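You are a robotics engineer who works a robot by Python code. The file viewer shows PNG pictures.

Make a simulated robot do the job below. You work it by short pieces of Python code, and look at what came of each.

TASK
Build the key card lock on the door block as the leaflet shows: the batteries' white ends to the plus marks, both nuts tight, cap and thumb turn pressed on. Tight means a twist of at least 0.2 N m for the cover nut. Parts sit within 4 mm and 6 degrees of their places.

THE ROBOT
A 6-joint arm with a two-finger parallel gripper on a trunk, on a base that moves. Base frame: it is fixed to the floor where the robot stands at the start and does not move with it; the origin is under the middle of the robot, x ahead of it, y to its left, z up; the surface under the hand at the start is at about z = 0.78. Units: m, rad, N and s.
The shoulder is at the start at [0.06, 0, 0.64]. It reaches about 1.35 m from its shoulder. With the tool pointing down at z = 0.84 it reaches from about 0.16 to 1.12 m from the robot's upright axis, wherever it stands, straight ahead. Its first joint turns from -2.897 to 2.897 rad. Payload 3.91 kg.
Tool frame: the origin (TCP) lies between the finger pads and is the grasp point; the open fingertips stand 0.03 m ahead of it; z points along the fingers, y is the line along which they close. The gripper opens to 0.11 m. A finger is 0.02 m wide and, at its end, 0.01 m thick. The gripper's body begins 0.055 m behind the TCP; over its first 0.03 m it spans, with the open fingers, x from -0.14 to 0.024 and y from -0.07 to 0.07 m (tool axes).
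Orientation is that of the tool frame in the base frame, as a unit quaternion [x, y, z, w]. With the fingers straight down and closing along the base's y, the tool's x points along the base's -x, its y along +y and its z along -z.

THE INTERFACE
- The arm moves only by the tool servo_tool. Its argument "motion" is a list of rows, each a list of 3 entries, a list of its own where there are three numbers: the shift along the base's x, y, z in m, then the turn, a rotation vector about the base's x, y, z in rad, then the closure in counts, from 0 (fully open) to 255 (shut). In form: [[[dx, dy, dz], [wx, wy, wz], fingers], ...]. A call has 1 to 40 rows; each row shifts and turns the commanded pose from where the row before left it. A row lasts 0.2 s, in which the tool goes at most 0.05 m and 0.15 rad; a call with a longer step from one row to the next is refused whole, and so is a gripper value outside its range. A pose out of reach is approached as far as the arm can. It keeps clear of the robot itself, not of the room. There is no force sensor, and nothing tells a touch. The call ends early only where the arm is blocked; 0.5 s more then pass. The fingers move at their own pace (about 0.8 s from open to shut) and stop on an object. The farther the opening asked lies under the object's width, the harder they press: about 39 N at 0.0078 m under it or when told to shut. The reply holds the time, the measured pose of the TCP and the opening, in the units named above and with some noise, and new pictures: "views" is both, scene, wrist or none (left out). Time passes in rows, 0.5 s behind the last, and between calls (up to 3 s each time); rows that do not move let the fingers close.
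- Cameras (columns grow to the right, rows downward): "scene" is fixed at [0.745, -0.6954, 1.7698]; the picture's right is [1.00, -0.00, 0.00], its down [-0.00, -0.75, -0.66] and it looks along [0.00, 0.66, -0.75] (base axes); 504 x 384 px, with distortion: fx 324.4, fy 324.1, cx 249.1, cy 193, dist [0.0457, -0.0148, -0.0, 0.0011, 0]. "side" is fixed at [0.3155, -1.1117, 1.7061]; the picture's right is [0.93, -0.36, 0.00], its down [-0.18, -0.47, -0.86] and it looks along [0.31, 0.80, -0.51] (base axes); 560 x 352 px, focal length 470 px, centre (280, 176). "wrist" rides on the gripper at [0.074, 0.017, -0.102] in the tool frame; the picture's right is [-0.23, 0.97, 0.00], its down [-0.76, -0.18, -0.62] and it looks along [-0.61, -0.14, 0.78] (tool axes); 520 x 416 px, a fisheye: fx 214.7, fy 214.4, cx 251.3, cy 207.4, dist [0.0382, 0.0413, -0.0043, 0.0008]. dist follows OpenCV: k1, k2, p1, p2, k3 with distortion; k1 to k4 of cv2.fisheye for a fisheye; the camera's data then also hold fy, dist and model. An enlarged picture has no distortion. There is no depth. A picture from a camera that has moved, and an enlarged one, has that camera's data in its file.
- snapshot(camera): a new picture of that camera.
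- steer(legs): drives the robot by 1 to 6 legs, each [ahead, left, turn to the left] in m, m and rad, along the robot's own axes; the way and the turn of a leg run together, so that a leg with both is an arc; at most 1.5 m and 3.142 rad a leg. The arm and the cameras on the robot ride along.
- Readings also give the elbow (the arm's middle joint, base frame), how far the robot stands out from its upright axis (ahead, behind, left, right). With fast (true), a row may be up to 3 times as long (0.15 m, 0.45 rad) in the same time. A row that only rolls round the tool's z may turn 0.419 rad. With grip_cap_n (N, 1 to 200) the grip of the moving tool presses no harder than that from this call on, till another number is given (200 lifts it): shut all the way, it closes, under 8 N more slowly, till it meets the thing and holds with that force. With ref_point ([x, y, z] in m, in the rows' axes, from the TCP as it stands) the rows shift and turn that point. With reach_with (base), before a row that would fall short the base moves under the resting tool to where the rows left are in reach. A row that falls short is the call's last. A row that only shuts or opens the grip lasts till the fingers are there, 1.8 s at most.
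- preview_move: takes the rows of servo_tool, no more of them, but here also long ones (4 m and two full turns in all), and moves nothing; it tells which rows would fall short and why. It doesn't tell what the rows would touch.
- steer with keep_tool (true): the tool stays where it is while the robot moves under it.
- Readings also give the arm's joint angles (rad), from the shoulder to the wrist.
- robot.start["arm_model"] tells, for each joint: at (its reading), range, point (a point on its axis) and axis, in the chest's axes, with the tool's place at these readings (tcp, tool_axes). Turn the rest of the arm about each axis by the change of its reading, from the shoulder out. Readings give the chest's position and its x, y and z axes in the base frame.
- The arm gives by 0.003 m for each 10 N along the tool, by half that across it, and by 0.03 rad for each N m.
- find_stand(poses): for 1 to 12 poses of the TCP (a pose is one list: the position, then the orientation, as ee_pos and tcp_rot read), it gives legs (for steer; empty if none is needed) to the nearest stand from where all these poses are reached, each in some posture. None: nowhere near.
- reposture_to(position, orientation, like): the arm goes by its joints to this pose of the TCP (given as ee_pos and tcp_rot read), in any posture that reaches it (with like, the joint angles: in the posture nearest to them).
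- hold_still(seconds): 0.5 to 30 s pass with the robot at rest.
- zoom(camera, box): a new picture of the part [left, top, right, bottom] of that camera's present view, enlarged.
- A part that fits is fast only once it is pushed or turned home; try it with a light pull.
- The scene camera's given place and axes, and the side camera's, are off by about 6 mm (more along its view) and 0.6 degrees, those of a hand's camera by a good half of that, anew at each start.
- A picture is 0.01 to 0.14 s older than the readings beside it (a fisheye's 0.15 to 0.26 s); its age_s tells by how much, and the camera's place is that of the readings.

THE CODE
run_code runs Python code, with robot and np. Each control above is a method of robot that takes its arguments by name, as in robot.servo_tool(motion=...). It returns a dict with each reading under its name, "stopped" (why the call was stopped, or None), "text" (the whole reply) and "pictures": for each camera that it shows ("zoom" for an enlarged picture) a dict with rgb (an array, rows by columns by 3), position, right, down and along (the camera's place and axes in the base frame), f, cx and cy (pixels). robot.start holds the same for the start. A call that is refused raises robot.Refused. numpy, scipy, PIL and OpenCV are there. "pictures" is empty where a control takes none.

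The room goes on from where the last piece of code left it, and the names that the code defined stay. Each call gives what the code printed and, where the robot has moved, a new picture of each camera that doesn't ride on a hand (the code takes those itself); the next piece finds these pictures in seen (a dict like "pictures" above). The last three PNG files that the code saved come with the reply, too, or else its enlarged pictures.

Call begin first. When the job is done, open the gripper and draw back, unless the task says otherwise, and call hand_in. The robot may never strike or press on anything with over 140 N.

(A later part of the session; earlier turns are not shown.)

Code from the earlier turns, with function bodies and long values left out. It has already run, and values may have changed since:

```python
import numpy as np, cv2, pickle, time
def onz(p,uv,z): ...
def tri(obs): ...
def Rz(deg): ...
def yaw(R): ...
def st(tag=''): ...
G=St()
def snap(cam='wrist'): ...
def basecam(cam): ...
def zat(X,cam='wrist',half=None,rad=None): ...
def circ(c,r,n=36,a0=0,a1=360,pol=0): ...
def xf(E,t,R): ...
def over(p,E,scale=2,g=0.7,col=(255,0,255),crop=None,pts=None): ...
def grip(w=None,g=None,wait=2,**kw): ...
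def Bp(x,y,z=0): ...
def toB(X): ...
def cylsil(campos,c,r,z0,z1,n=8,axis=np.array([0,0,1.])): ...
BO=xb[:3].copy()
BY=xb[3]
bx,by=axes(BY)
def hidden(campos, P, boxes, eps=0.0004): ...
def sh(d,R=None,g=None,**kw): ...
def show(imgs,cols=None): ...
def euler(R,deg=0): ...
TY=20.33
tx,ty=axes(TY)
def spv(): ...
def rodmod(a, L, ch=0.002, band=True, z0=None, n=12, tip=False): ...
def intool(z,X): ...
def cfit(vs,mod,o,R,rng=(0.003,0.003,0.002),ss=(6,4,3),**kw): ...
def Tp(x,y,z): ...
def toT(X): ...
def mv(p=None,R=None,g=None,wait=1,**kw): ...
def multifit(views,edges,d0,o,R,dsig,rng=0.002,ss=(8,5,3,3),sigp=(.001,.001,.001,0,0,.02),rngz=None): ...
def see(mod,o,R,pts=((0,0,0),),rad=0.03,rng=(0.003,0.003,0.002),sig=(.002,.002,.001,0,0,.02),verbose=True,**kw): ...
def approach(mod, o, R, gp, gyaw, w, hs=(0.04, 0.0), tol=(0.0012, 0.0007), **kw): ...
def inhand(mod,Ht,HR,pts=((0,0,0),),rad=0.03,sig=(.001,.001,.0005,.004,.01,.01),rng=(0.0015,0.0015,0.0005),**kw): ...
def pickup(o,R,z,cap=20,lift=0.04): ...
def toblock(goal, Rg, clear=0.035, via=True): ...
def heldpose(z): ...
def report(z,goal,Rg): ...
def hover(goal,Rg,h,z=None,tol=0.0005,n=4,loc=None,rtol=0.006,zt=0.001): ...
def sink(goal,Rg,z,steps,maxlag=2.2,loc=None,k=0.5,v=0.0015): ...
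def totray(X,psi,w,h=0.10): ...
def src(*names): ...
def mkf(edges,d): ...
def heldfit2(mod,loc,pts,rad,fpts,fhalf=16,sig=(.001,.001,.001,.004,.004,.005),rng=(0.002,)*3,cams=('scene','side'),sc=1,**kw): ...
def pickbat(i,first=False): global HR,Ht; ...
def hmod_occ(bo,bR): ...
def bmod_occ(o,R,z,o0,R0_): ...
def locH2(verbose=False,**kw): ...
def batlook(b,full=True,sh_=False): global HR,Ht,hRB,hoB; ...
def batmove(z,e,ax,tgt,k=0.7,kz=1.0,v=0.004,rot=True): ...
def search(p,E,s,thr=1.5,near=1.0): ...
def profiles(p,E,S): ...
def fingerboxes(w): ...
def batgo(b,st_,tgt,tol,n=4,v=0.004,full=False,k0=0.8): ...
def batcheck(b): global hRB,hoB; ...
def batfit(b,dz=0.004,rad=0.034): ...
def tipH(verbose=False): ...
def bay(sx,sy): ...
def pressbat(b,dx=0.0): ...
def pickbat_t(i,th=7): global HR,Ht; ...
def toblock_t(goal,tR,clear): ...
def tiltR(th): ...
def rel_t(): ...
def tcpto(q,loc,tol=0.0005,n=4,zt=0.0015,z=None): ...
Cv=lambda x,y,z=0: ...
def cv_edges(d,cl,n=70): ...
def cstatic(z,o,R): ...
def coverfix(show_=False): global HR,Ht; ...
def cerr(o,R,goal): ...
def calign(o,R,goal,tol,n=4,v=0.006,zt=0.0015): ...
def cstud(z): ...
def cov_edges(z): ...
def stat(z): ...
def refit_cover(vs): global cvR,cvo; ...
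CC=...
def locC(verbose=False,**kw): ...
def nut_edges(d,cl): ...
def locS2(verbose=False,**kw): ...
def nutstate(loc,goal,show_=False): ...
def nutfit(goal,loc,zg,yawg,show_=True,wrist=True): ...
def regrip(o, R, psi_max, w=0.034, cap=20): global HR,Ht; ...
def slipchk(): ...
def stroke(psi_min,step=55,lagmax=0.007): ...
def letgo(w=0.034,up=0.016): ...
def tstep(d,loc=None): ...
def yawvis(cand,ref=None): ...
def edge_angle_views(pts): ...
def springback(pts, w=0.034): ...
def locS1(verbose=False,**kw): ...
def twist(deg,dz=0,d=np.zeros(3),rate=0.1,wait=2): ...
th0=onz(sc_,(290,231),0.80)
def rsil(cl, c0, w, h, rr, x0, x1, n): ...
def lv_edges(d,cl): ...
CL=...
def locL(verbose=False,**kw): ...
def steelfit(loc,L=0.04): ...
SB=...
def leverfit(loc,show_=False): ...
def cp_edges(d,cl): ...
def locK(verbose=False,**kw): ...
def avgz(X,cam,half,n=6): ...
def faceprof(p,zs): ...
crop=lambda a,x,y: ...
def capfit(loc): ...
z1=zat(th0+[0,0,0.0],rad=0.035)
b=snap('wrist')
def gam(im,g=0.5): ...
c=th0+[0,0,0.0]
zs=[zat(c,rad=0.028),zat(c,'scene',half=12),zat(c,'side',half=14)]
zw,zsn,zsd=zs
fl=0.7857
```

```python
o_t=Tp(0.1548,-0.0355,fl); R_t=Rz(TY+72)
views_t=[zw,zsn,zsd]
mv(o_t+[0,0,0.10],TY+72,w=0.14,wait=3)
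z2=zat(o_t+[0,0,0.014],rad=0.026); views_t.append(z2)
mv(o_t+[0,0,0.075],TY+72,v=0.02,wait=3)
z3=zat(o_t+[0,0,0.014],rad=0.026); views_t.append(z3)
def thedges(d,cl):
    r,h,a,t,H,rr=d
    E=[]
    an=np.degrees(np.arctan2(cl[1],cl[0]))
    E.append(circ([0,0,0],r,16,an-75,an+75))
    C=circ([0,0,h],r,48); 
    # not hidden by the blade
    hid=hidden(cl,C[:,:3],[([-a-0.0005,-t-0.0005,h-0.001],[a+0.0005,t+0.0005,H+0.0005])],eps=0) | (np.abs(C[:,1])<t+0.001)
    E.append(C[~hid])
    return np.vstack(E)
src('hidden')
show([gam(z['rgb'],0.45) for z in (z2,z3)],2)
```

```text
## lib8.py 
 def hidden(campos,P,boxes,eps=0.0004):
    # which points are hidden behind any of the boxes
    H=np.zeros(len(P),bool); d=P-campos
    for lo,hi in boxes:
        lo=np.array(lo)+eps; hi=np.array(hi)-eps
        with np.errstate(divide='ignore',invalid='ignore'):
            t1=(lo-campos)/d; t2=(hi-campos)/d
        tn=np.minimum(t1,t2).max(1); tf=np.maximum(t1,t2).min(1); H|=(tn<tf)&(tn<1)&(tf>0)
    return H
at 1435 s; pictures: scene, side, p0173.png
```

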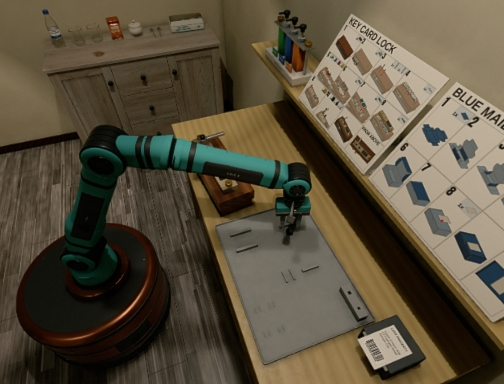

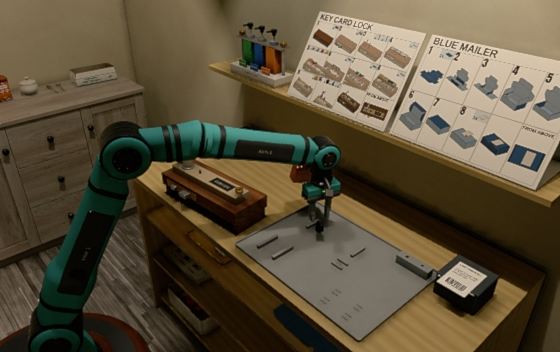

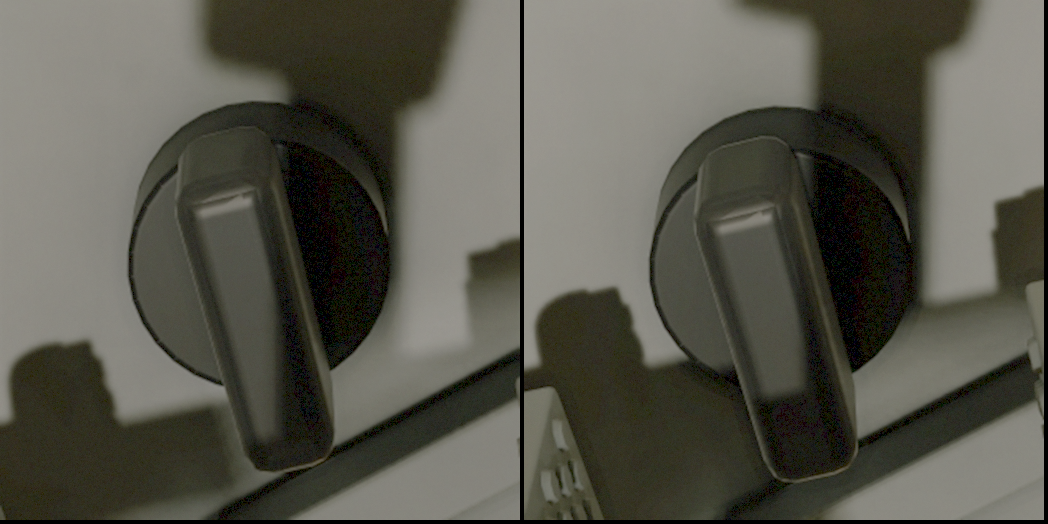

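```python
def rbox_sil(cl,c,hs,rr,n=(8,4,5)):
    # silhouette of a rounded box, centre c, half sizes hs
    E=[]; c=np.array(c,float); hs=np.array(hs,float)
    for ax in range(3):
        pm=[ax,(ax+1)%3,(ax+2)%3]; q=cl[pm]; cc=c[pm]; hh=hs[pm]
        S=rsil(q,cc[1:],hh[1],hh[2],rr,cc[0]-hh[0]+rr,cc[0]+hh[0]-rr,n[ax])
        O=np.zeros_like(S); O[:,pm]=S[:,:3]; O[:,[3+i for i in pm]]=S[:,3:6]; O[:,6]=S[:,6]; E.append(O)
    return np.vstack(E)
def thedges(d,cl,d0=None):
    r,h,a,t,H,rr=d; E=[]
    r0,h0,a0,t0,H0,rr0=thd0
    an=np.degrees(np.arctan2(cl[1],cl[0]))
    E.append(circ([0,0,0],r,16,an-70,an+70))
    C=circ([0,0,h],r,48); C0=circ([0,0,h0],r0,48)
    hid=hidden(cl,C0[:,:3],[([-a0-0.0005,-t0-0.0008,h0-0.001],[a0+0.0005,t0+0.0008,H0+0.0005])],eps=0) | (np.abs(C0[:,1])<t0+0.001)
    E.append(C[~hid])
    S=rbox_sil(cl,[0,0,(h+H)/2],[a,t,(H-h)/2],rr); S0=rbox_sil(cl,[0,0,(h0+H0)/2],[a0,t0,(H0-h0)/2],rr0)
    E.append(S[S0[:,2]>h0+0.003])
    E.append(cylsil(cl,[0,0,0],r,0,h,4))
    return np.vstack(E)
thd0=np.array([0.014,0.010,0.015,0.0045,0.028,0.002])
show([over(z,xf(thedges(thd0,(z['position']-o_t)@R_t),o_t,R_t),0.85,0.45) for z in views_t],3)
```

```text
at 1435 s; pictures: p0174.png
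```

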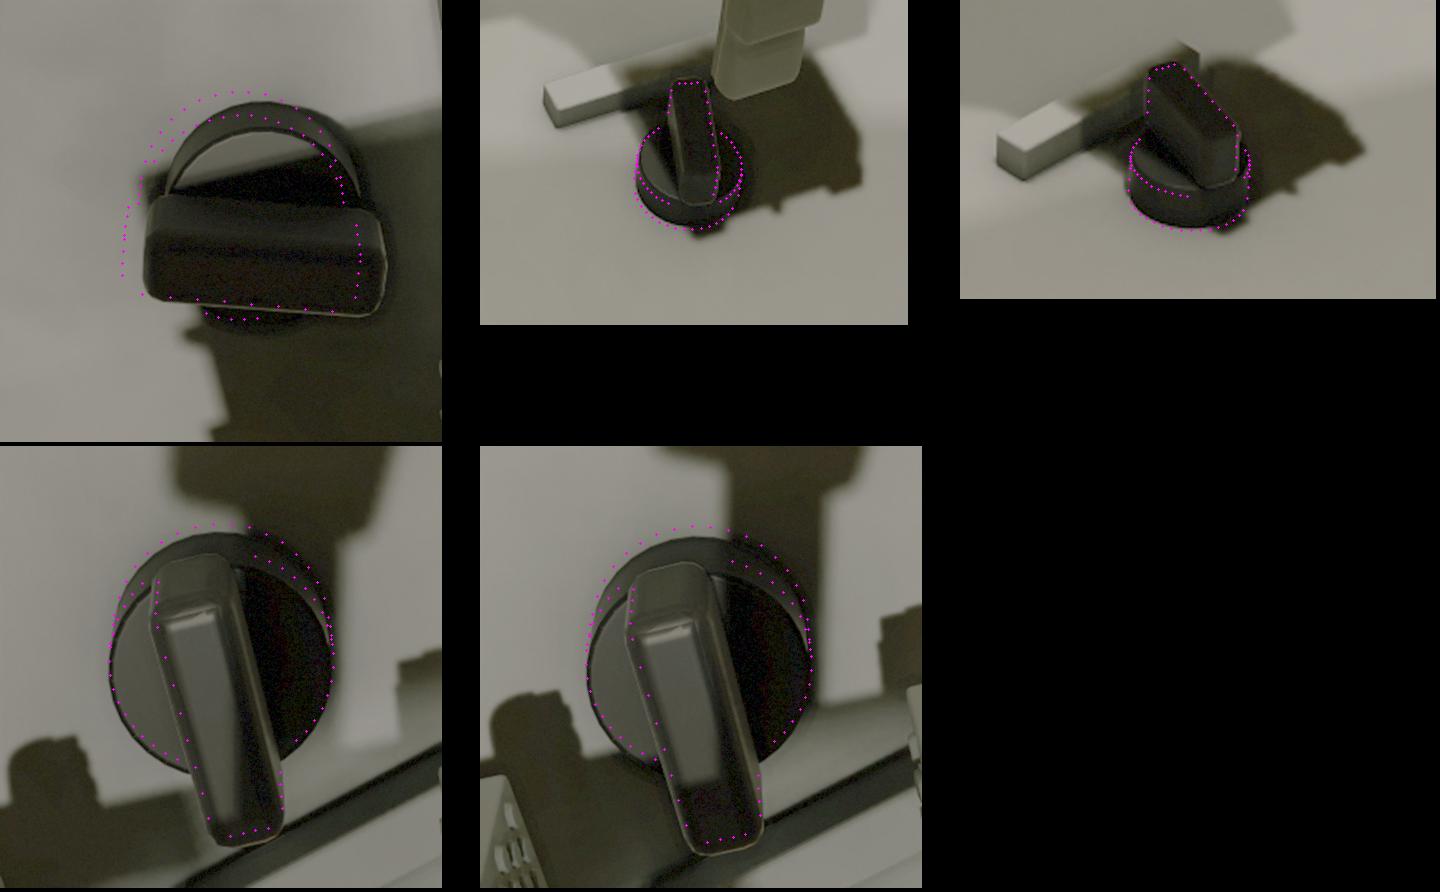

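```python
thd0=np.array([0.014,0.011,0.015,0.005,0.029,0.0025])
o_t2,R_t2,thd,ims=multifit(views_t,thedges,thd0,o_t+0.0005*ty,R_t,[.001,.001,.001,.001,.001,.0005],rng=0.004,rngz=0.001)
show([gam(i,0.7) for i in ims],3)
```

```text
t [-0.5  -1.75  1.  ]
  t [-0.5  -0.25 -0.5 ]
  t [-0.5  -0.75  0.25]
fit inl 225/298/360 med 0.45 px
[ 0.8778 -0.0184  0.7855] [ 0.    0.   72.95] [13.92 11.19 15.52  4.72 28.72  2.85] [0.03 0.1  0.05 0.05 0.15 0.21]
at 1435 s; pictures: p0175.png
```

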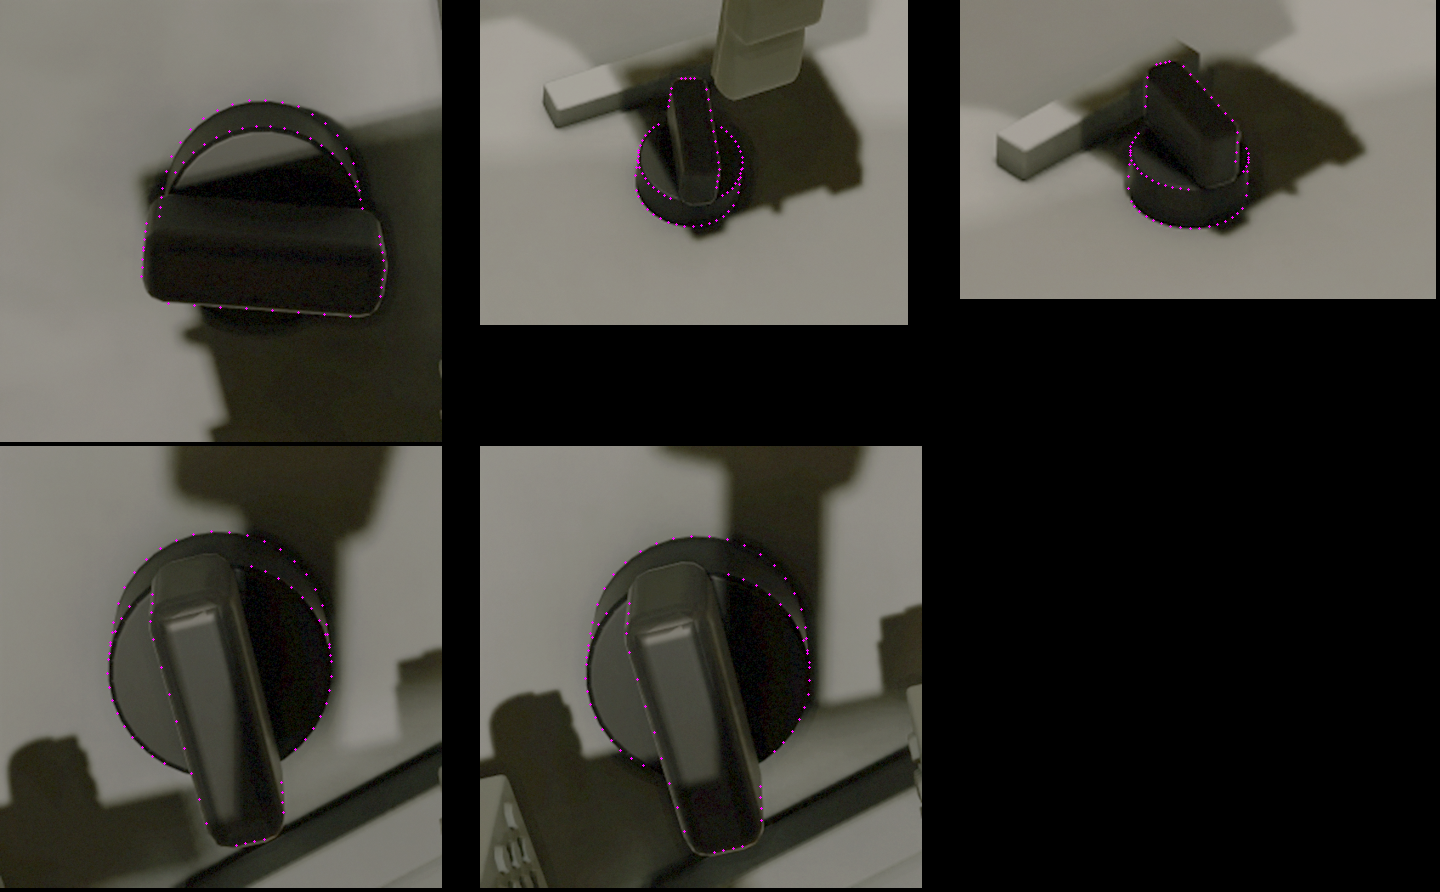

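```python
thd=np.array([0.0139,0.0115,0.0155,0.0047,0.0288,0.0028]); thd0=thd.copy()
thm=mkf(thedges,thd)
o_t,R_t,vs,e=approach(thm,o_t2,R_t2,[0,0,0.0435],0,0.026,hs=(0.024,0.008,0.0),tol=(0.0007,0.0005),pts=((0,0,0.012),),rad=0.026,sig=(.002,.002,.0006,0,0,.02),rng=(0.002,0.002,0.001))
st()
show([over(vs[0],thm(o_t,R_t,vs[0],o_t,R_t),1,0.45),gam(zat(o_t+[0,0,0.015],'scene',half=12)['rgb'],0.5),gam(zat(o_t+[0,0,0.015],'side',half=14)['rgb'],0.5)],3)
```

```text
fit 50/58/77 med 0.36  shift mm [-0.1   0.07 -0.25] rot deg [0.   0.   0.26] sd [0.03 0.09 0.2 ]
   grasp err (tool axes) [ -0.63   3.03 -25.06] yaw -0.13
  fit 36/45/64 med 0.42  shift mm [ 0.04  0.13 -0.19] rot deg [ 0.    0.   -0.02] sd [0.04 0.12 0.21]
   grasp err (tool axes) [ 0.41  0.28 -6.2 ] yaw -0.1
  fit 30/44/59 med 0.57  shift mm [ 0.11  0.26 -0.71] rot deg [ 0.    0.   -0.49] sd [0.05 0.13 0.21]
   grasp err (tool axes) [-0.66 -0.38 -1.49] yaw 0.37
  fit 24/40/56 med 0.49  shift mm [-0.01 -0.44  0.83] rot deg [ 0.    0.   -0.41] sd [0.07 0.19 0.28]
   grasp err (tool axes) [0.58 0.95 0.58] yaw 0.76
  fit 31/42/56 med 0.52  shift mm [ 0.15  0.18 -0.27] rot deg [ 0.    0.   -0.11] sd [0.05 0.13 0.21]
   grasp err (tool axes) [-0.6  -0.35  0.91] yaw 0.32
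 pos [ 0.8782 -0.0191  0.8274] err mm [-2.7 -0.6  0.6] yaw 92.84 roterr mrad [-1.  2.  8.] w 0.0265 q7 -1.64
at 1440 s; pictures: scene, side, p0176.png
```

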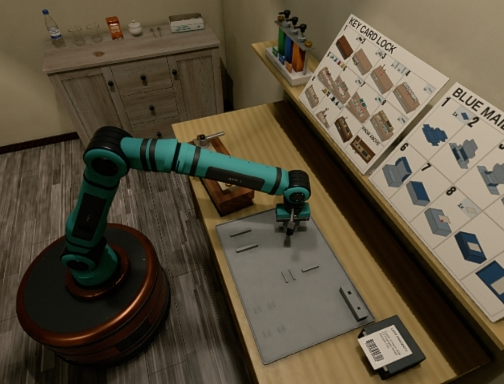

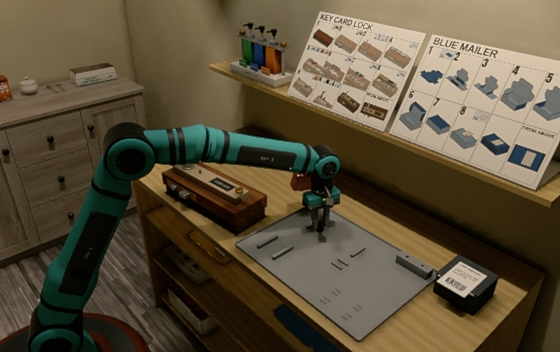

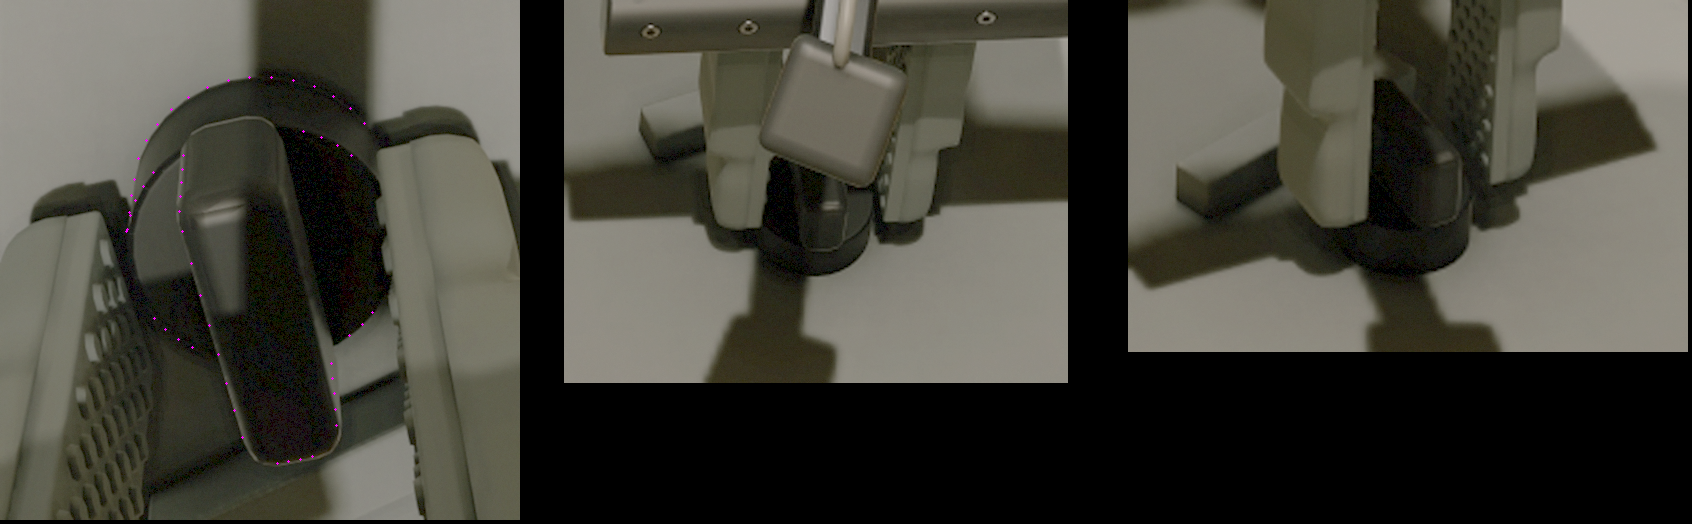

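```python
sh([0,0,0.0018],v=0.003,wait=2); 
o_t,R_t,vs=see(thm,o_t,R_t,pts=((0,0,0.012),),rad=0.026,sig=(.001,.001,.0004,0,0,.01),rng=(0.001,0.001,0.0005))
print(np.round(intool(vs[0],o_t)*1000,2)); st()
Ht,HR=pickup(o_t,R_t,vs[0],cap=20,lift=0.03)
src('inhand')
z=zat(heldpose(basecam('wrist'))[0]+[0,0,0.012],rad=0.026); o,R=heldpose(z)
show([over(z,thm(o,R,z,o,R),1,0.45),gam(zat(o+[0,0,0.015],'scene',half=12)['rgb'],0.5),gam(zat(o+[0,0,0.015],'side',half=14)['rgb'],0.5)],3)
```

```text
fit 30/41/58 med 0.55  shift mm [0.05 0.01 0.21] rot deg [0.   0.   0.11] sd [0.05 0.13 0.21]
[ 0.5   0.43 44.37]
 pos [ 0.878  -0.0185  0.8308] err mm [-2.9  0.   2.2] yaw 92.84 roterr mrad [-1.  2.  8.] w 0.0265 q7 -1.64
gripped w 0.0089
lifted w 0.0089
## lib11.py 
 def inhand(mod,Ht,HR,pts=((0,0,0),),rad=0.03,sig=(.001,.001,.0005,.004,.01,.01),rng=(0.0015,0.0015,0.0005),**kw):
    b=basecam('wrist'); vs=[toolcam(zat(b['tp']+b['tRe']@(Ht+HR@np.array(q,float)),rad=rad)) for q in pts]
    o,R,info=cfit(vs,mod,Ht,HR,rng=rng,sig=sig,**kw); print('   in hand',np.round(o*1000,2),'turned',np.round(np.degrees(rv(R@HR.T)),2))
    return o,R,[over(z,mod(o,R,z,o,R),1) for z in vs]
at 1444 s; pictures: scene, side, p0177.png
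```

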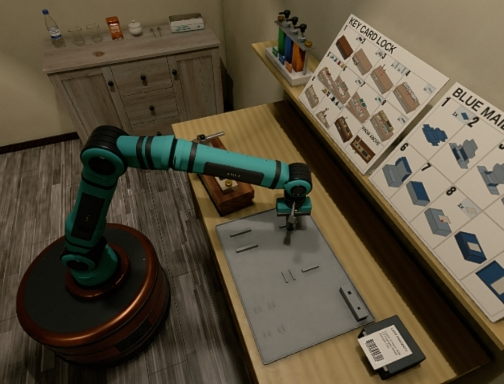

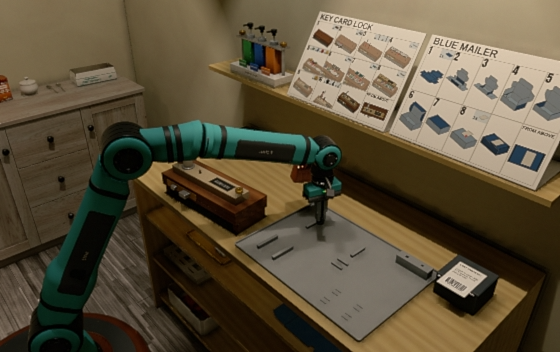

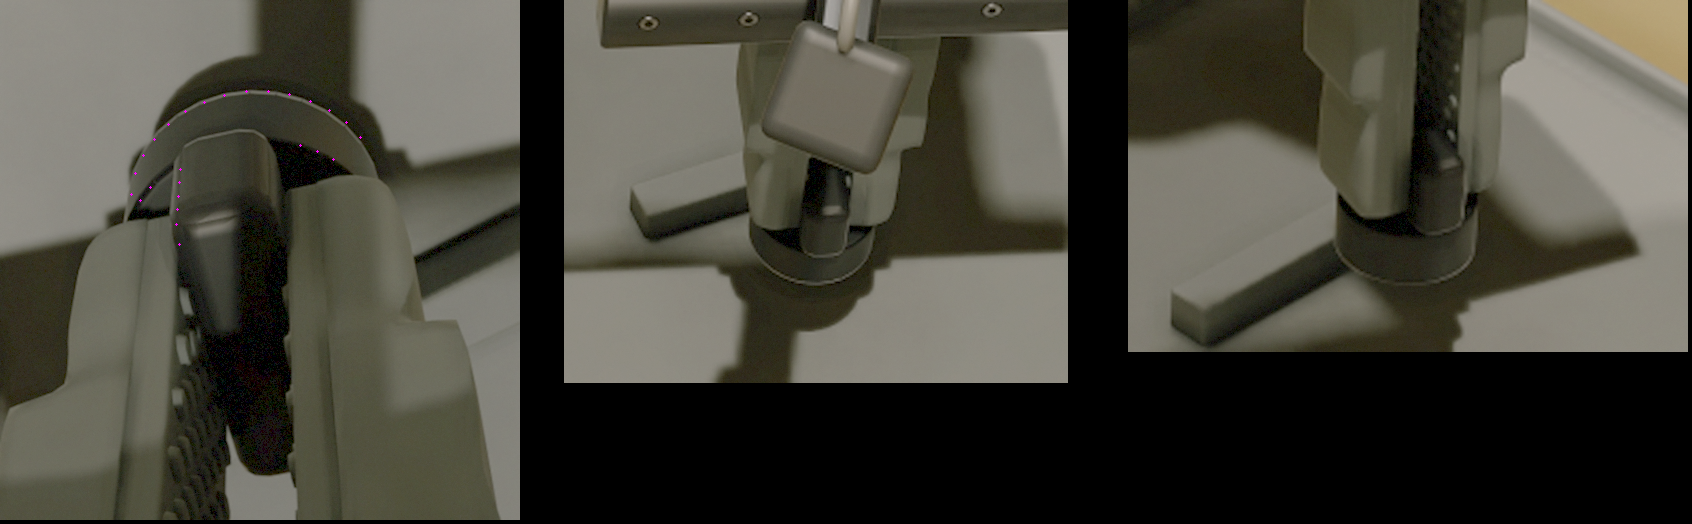

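```python
Ht,HR,ims=inhand(thm,Ht,HR,pts=((0,0,0.012),),rad=0.026)
sh(-0.04*tx+np.array([0,0,0.02]),v=0.02,wait=0)
gth=Bp(0.0,-0.064,0.029); Rth=Rz(BY)
toblock(gth,Rth,clear=0.042)
st()
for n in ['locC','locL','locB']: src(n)
b=snap('wrist')
q=Bp(0,-0.064,0.045)
show([gam(b['rgb'],0.6),gam(zat(q,rad=0.035)['rgb'],0.6),gam(zat(q,'scene',half=16)['rgb'],0.6),gam(zat(q,'side',half=18)['rgb'],0.6)],2)
```

```text
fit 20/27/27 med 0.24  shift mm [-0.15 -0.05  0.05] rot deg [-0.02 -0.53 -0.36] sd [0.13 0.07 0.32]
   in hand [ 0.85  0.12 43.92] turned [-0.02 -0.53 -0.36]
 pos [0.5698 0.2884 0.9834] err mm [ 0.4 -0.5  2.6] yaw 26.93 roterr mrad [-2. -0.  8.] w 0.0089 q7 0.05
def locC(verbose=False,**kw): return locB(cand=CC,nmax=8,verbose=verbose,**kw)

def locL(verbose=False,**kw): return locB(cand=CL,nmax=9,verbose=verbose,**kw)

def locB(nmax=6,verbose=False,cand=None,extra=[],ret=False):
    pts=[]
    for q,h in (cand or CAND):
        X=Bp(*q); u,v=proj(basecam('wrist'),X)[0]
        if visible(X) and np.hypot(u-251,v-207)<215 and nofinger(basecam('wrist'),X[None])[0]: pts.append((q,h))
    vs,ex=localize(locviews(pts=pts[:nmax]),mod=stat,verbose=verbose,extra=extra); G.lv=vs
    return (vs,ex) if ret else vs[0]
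at 1453 s; pictures: scene, side, p0178.png
```

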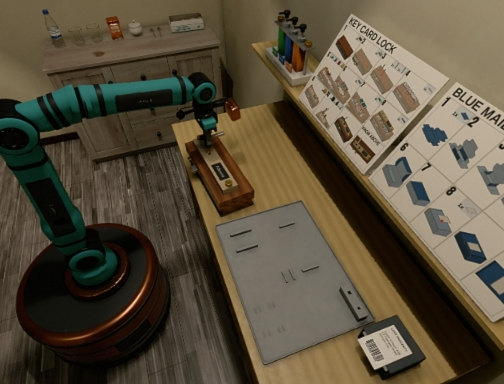

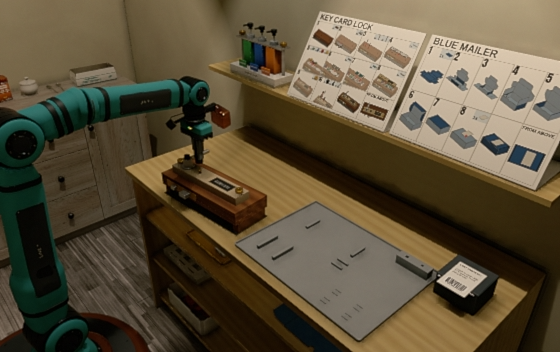

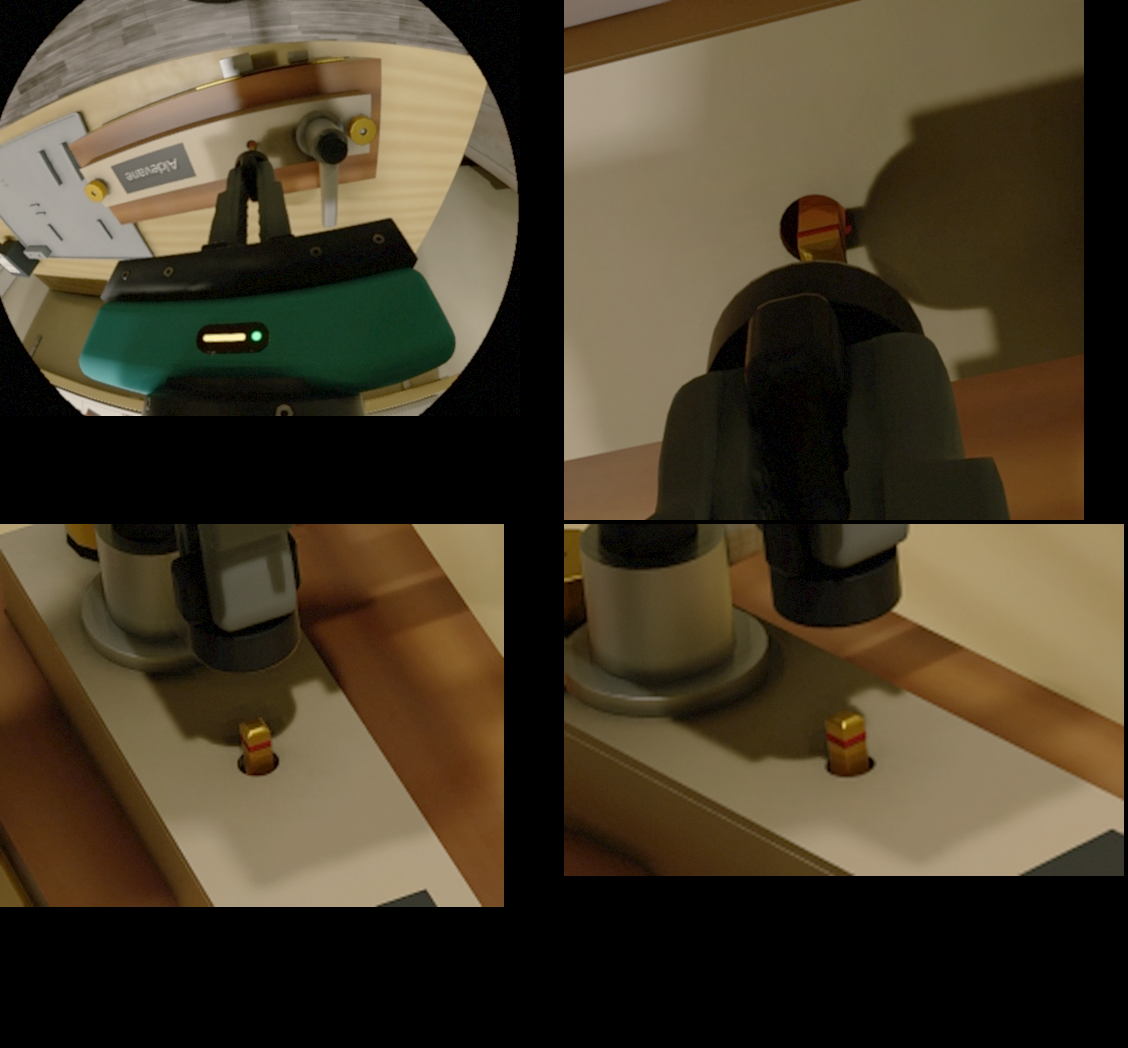

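```python
print(len(SB),[np.round(np.array(s)*1000) for s in SB]); print([np.round(np.array(q[0])*1000) for q in CL]); print([np.round(np.array(q[0])*1000) for q in CC])
sh(0.012*bx+np.array([0,0,-0.012]),v=0.01,wait=3)
def brassfit(loc,L=0.011):
    c=Bp(0.0007,-0.063,0.036)
    vs,ex=loc(True,ret=True,extra=[zat(c,rad=0.014)]); V=ex+[zat(c,cm,half=7) for cm in('scene','side')]
    def m_(o,R,z,o0,R0_):
        f=rodmod(0.003,L,n=10,ch=0.0012); return f(o,R,z,o0,R0_)
    o,R,info=cfit(V,m_,Bp(0.0007,-0.0627,0.0418),Rz(BY),rng=(0.002,0.002,0.0005),sig=(.002,.002,.0005,.02,.02,.08),ss=(9,6,4,3)); print('brass top',np.round(toB(o)*1000,2),euler(R,BY))
    hole=xf(circ([0,-0.064,0.029],0.0054,30),BO,Rz(BY))
    return o,R,[over(v,np.vstack([m_(o,R,v,o,R),hole]),1) for v in V],V
ob,Rb,ims,Vb=brassfit(locC)
show(ims,3)
```

```text
9 [array([[-5., -5.,  0.],
       [ 5.,  5., 72.]]), array([[ -4., -68.,   0.],
       [  4., -60.,  42.]]), array([[ -29., -269.,    0.],
       [  29.,   53.,   28.]]), array([[ -14., -270.,   28.],
       [  14., -242.,   44.]]), array([[-14.,  26.,  28.],
       [ 14.,  54.,  44.]]), array([[-16., -16.,  28.],
       [ 16.,  16.,  63.]]), array([[-22., -22.,  28.],
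       [ 22.,  22.,  34.]]), array([[ 0., -8., 50.],
       [94.,  8., 63.]]), array([[-10., -10.,  60.],
       [ 12.,  12.,  75.]])]
[array([ 0., 45., 30.]), array([-60.,  82.,   0.]), array([-30.,  54.,  20.]), array([  0., -64.,  29.]), array([-65., -80.,  -5.]), array([-45.,   0.,   0.]), array([85., 82.,  0.]), array([ 85., -70.,   0.]), array([ -20., -125.,   29.]), array([30., 54., 29.])]
[array([ 0., 35., 29.]), array([  0., -30.,  29.]), array([-65., -80.,  -5.]), array([ 85., -30.,   0.]), array([   0., -140.,   29.]), array([  85., -298.,    0.]), array([ -60., -298.,    0.]), array([   0., -256.,   29.]), array([85., 82.,  0.]), array([-60.,  82.,   0.]), array([  85., -170.,    0.]), array([ -50., -190.,    0.]), array([   0., -210.,   29.])]
  loc 714/800 med 0.22 corr [-0.53  0.81 -0.21  1.3   0.54 -0.85] tool in B [ 13.39 -62.83 103.62] [-0.1  -0.01  0.2 ]
  fit 102/136/138 med 0.51  shift mm [ 0.15 -0.1  -0.1 ] rot deg [-0.19  0.22 -0.1 ] sd [0.05 0.04 0.09]
brass top [  0.34 -63.19  41.2 ] [-0.07  0.28 -0.1 ]
at 1455 s; pictures: scene, side, p0179.png
```

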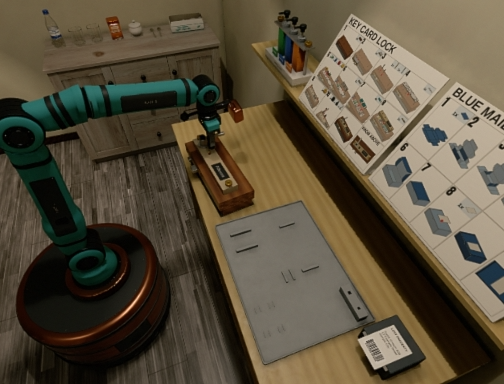

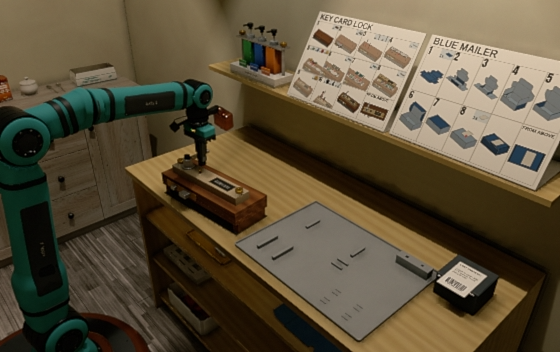

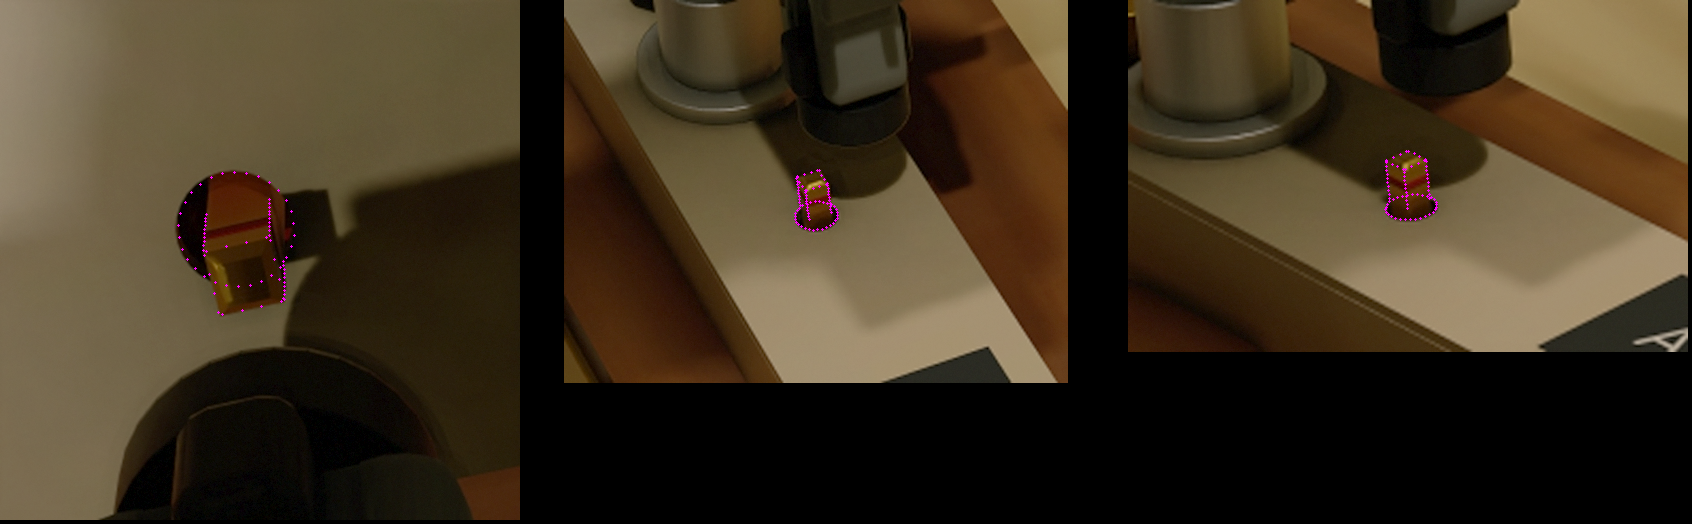

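```python
G.heldbox=[([-0.016,-0.015,0],[0.016,0.015,0.03])]
gth=Bp(0.00035,-0.0632,0.029)
z=hover(gth,Rth,0.018,loc=locC,tol=0.0007,n=3)
z,Ht,HR,ims=heldfit2(thm,locC,[(0,0,0.01)],0.024,[(0,0,0.002)],fhalf=10,sig=(.0007,.0007,.0007,.004,.006,.004),rng=(0.001,)*3)
report(z,gth,Rth)
show([gam(i,0.7) for i in ims],3)
```

```text
loc 714/799 med 0.22 corr [-0.53  0.81 -0.21  1.31  0.53 -0.85] tool in B [ 13.39 -62.83 103.62] [-0.1  -0.01  0.2 ]
   part-goal [12.21  0.41 30.7 ] rot [ 0.01 -0.59  0.45] lag 2.7
   part-goal [ 2.16  0.28 20.02] rot [ 0.19 -0.03 -0.  ] lag 4.7
   part-goal [ 1.42  0.46 18.6 ] rot [ 0.17 -0.02 -0.02] lag 4.5
   part-goal [-0.49  0.12 18.27] rot [ 0.2  -0.04 -0.01] lag 4.5
  loc 676/746 med 0.20 corr [-0.23  0.24  0.37  0.63 -1.   -1.18] tool in B [  1.12 -63.28  91.18] [ 0.09  0.54 -0.25]
  fit 57/88/153 med 0.72  shift mm [-0.05  0.16 -0.56] rot deg [0.18 0.15 0.14] sd [0.06 0.05 0.08]
   in hand [ 0.13 -0.05 45.47] [-0.22  0.05 -0.14]
   part-goal [ 0.21 -0.06 16.71] rot [0.42 0.01 0.13] lag 4.5
at 1458 s; pictures: scene, side, p0180.png
```

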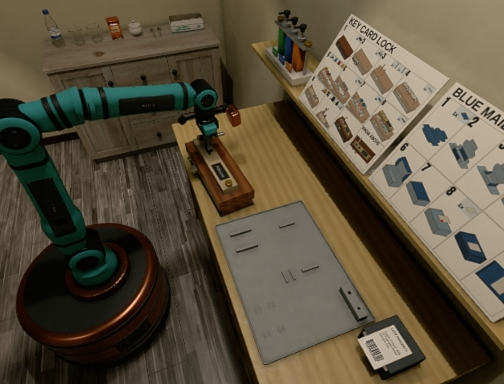

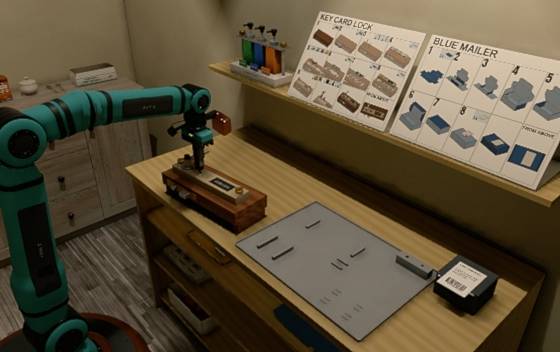

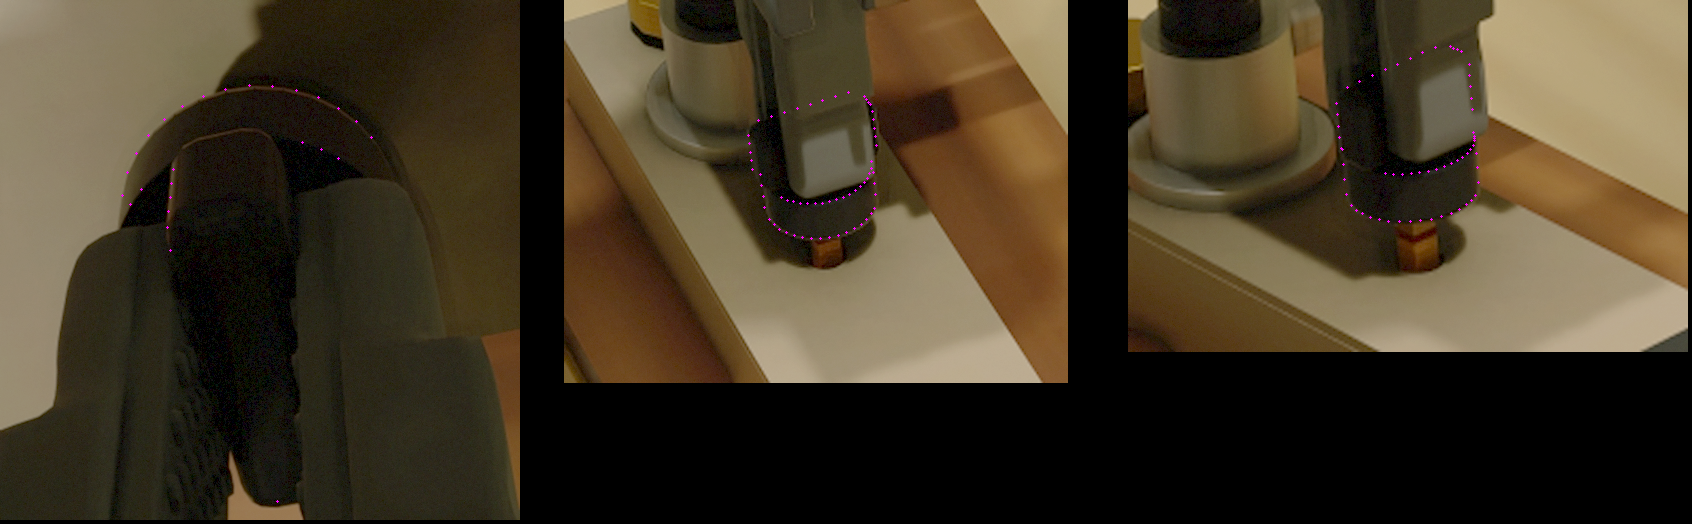

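```python
G.maxlag=0.012
z=sink(gth,Rth,z,[0.0025,0.002,0.002,0.002,0.002,0.002],loc=locC,maxlag=2.2)
q=Bp(0,-0.064,0.038)
show([gam(zat(q,rad=0.026)['rgb'],0.6),gam(zat(q,'scene',half=10)['rgb'],0.6),gam(zat(q,'side',half=11)['rgb'],0.6)],3)
```

```text
part-goal [ 0.25  0.98 14.73] rot [0.39 0.06 0.13] lag 5.1
   part-goal [-0.32 -0.14 11.72] rot [0.39 0.04 0.14] lag 4.1
   part-goal [-1.07 -1.28  9.18] rot [0.39 0.06 0.13] lag 3.5
   part-goal [ 0.44 -0.87  8.55] rot [0.4  0.05 0.13] lag 4.9
   part-goal [0.59 0.15 6.2 ] rot [0.4  0.03 0.14] lag 4.5
   part-goal [-0.67  0.19  3.35] rot [0.4  0.07 0.13] lag 3.7
at 1464 s; pictures: scene, side, p0181.png
```

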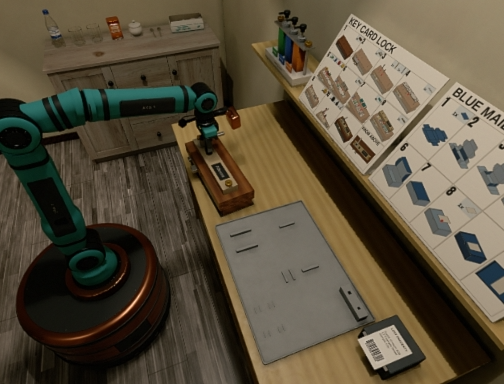

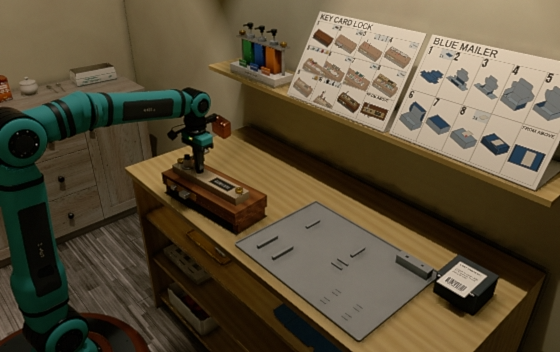

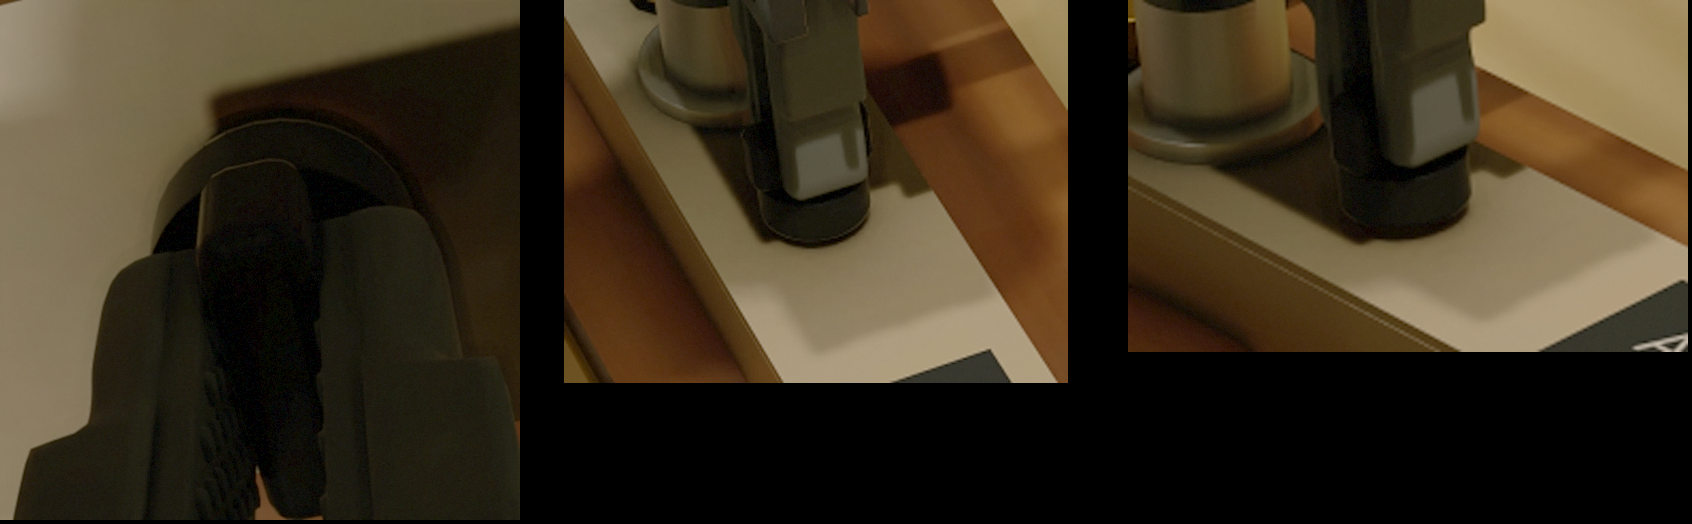

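```python
grip(g=255,grip_cap_n=39,wait=3); print(G.w)
G.maxlag=0.016
z=locC(); report(z,gth,Rth)
z=sink(gth,Rth,z,[0.0015,0.0015,0.0015,0.0015,0.0015,0.0015,0.0015,0.0015,0.0015],loc=locC,maxlag=7.5,k=0.25)
z,Ht2,HR2,ims=heldfit2(thm,locC,[(0,0,0.01)],0.024,[(0,0,0.002)],fhalf=10,sig=(.0007,.0007,.001,.004,.006,.004),rng=(0.001,0.001,0.002))
o=z['tp']+z['tRe']@Ht2; print('thumb',np.round(toB(o)*1000,2),euler(z['tRe']@HR2,BY))
show([gam(i,0.7) for i in ims],3)
```

```text
0.0089
   part-goal [-0.34  1.04  4.07] rot [0.4  0.06 0.13] lag 4.4
   part-goal [1.23 0.09 3.03] rot [0.4  0.06 0.14] lag 4.9
   part-goal [-0.39 -0.14  0.92] rot [0.38 0.08 0.13] lag 4.3
   part-goal [ 0.16 -0.02  0.48] rot [0.41 0.04 0.12] lag 5.3
   part-goal [ 0.16 -0.09  0.45] rot [0.4  0.05 0.14] lag 6.8
   part-goal [-0.38 -0.01  0.42] rot [ 0.38 -0.19  0.13] lag 8.3
   part-goal [ 0.09 -0.49  0.32] rot [0.58 0.07 0.14] lag 9.7
   part-goal [ 0.21 -0.74  0.28] rot [0.57 0.01 0.13] lag 11.1
   part-goal [-0.34 -0.43  0.21] rot [ 0.39 -0.26  0.13] lag 12.5
   stopped: lag
  loc 566/613 med 0.17 corr [-0.27  0.52 -0.47  0.49  1.52 -0.48] tool in B [  0.36 -63.62  74.68] [ 0.06  0.27 -0.25]
  fit 48/71/153 med 0.52  shift mm [ 0.1  -0.03 -0.1 ] rot deg [ 0.08 -0.14  0.08] sd [0.09 0.05 0.08]
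   in hand [ 0.06 -0.12 45.32] [-0.01 -0.16 -0.08]
thumb [  0.08 -63.7   29.36] [ 0.4  -0.42  0.22]
at 1474 s; pictures: scene, side, p0182.png
```

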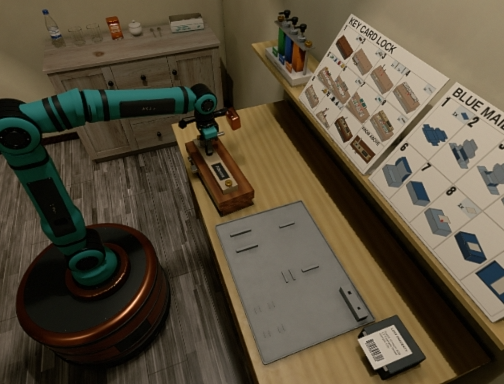

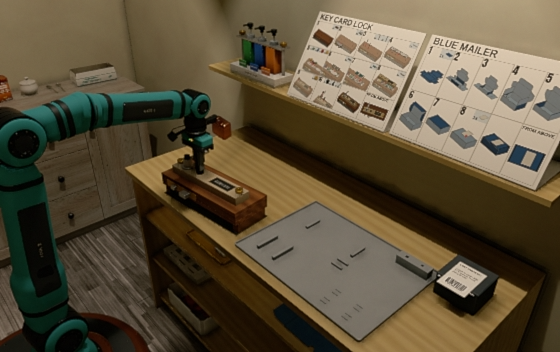

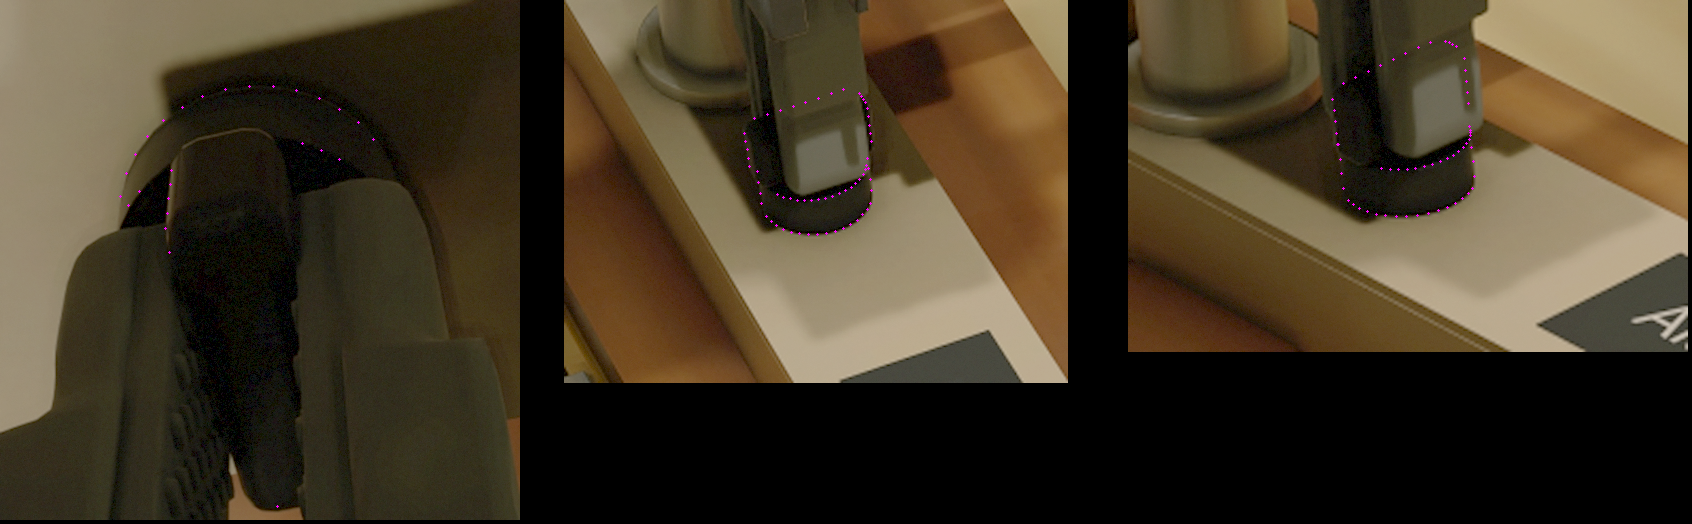

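```python
sh([0,0,0.0075],v=0.003,wait=2); z=locC(); report(z,gth,Rth)
import linecache,re,os,glob
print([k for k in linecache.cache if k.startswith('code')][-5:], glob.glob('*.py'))
hits=[]
for k,v in linecache.cache.items():
    if k.startswith('code') and len(v)>2:
        for i,l in enumerate(v[2]):
            if re.search(r'brass|brm|Lb\b|gbr',l): hits.append((k,i,l.strip()[:220]))
for h in hits[:60]: print(h)
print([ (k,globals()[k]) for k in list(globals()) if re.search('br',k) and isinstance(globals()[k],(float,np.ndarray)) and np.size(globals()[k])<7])
```

```text
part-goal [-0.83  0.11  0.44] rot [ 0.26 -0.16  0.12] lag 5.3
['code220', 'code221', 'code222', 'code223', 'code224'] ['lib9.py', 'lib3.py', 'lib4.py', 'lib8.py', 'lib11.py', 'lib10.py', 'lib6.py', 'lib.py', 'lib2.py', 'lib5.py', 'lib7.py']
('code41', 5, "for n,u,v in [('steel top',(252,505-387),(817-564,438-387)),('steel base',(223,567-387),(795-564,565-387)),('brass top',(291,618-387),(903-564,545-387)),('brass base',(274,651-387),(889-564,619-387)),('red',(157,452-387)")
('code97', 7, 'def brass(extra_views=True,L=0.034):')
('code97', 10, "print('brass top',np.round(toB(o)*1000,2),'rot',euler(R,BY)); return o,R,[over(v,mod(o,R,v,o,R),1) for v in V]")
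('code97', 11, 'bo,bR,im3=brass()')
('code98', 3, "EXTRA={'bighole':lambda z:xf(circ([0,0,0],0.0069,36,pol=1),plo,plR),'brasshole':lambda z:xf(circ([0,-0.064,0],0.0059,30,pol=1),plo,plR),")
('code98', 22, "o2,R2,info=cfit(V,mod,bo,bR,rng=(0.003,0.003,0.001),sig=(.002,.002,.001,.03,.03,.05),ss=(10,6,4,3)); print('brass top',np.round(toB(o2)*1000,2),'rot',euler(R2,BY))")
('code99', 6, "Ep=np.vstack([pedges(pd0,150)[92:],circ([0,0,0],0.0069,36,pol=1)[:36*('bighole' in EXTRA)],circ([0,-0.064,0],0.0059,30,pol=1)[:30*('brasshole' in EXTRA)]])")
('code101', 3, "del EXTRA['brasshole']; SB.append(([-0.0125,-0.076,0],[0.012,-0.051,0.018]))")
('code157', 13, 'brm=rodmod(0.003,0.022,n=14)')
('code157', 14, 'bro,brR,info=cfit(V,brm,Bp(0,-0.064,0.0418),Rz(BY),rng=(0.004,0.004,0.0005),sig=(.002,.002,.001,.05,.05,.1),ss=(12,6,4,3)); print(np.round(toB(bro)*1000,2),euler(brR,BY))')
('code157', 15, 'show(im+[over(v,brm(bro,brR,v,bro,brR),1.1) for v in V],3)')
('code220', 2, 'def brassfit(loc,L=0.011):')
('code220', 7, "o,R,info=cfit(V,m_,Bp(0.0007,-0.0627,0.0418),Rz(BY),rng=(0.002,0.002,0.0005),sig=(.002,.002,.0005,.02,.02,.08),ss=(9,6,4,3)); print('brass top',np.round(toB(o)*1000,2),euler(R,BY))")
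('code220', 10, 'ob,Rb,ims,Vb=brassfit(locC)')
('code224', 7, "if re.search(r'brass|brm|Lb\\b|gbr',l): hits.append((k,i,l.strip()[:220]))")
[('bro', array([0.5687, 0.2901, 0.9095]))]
at 1476 s; pictures: scene, side, 4650_zoom.png, 4651_zoom.png, 4652_zoom.png
```

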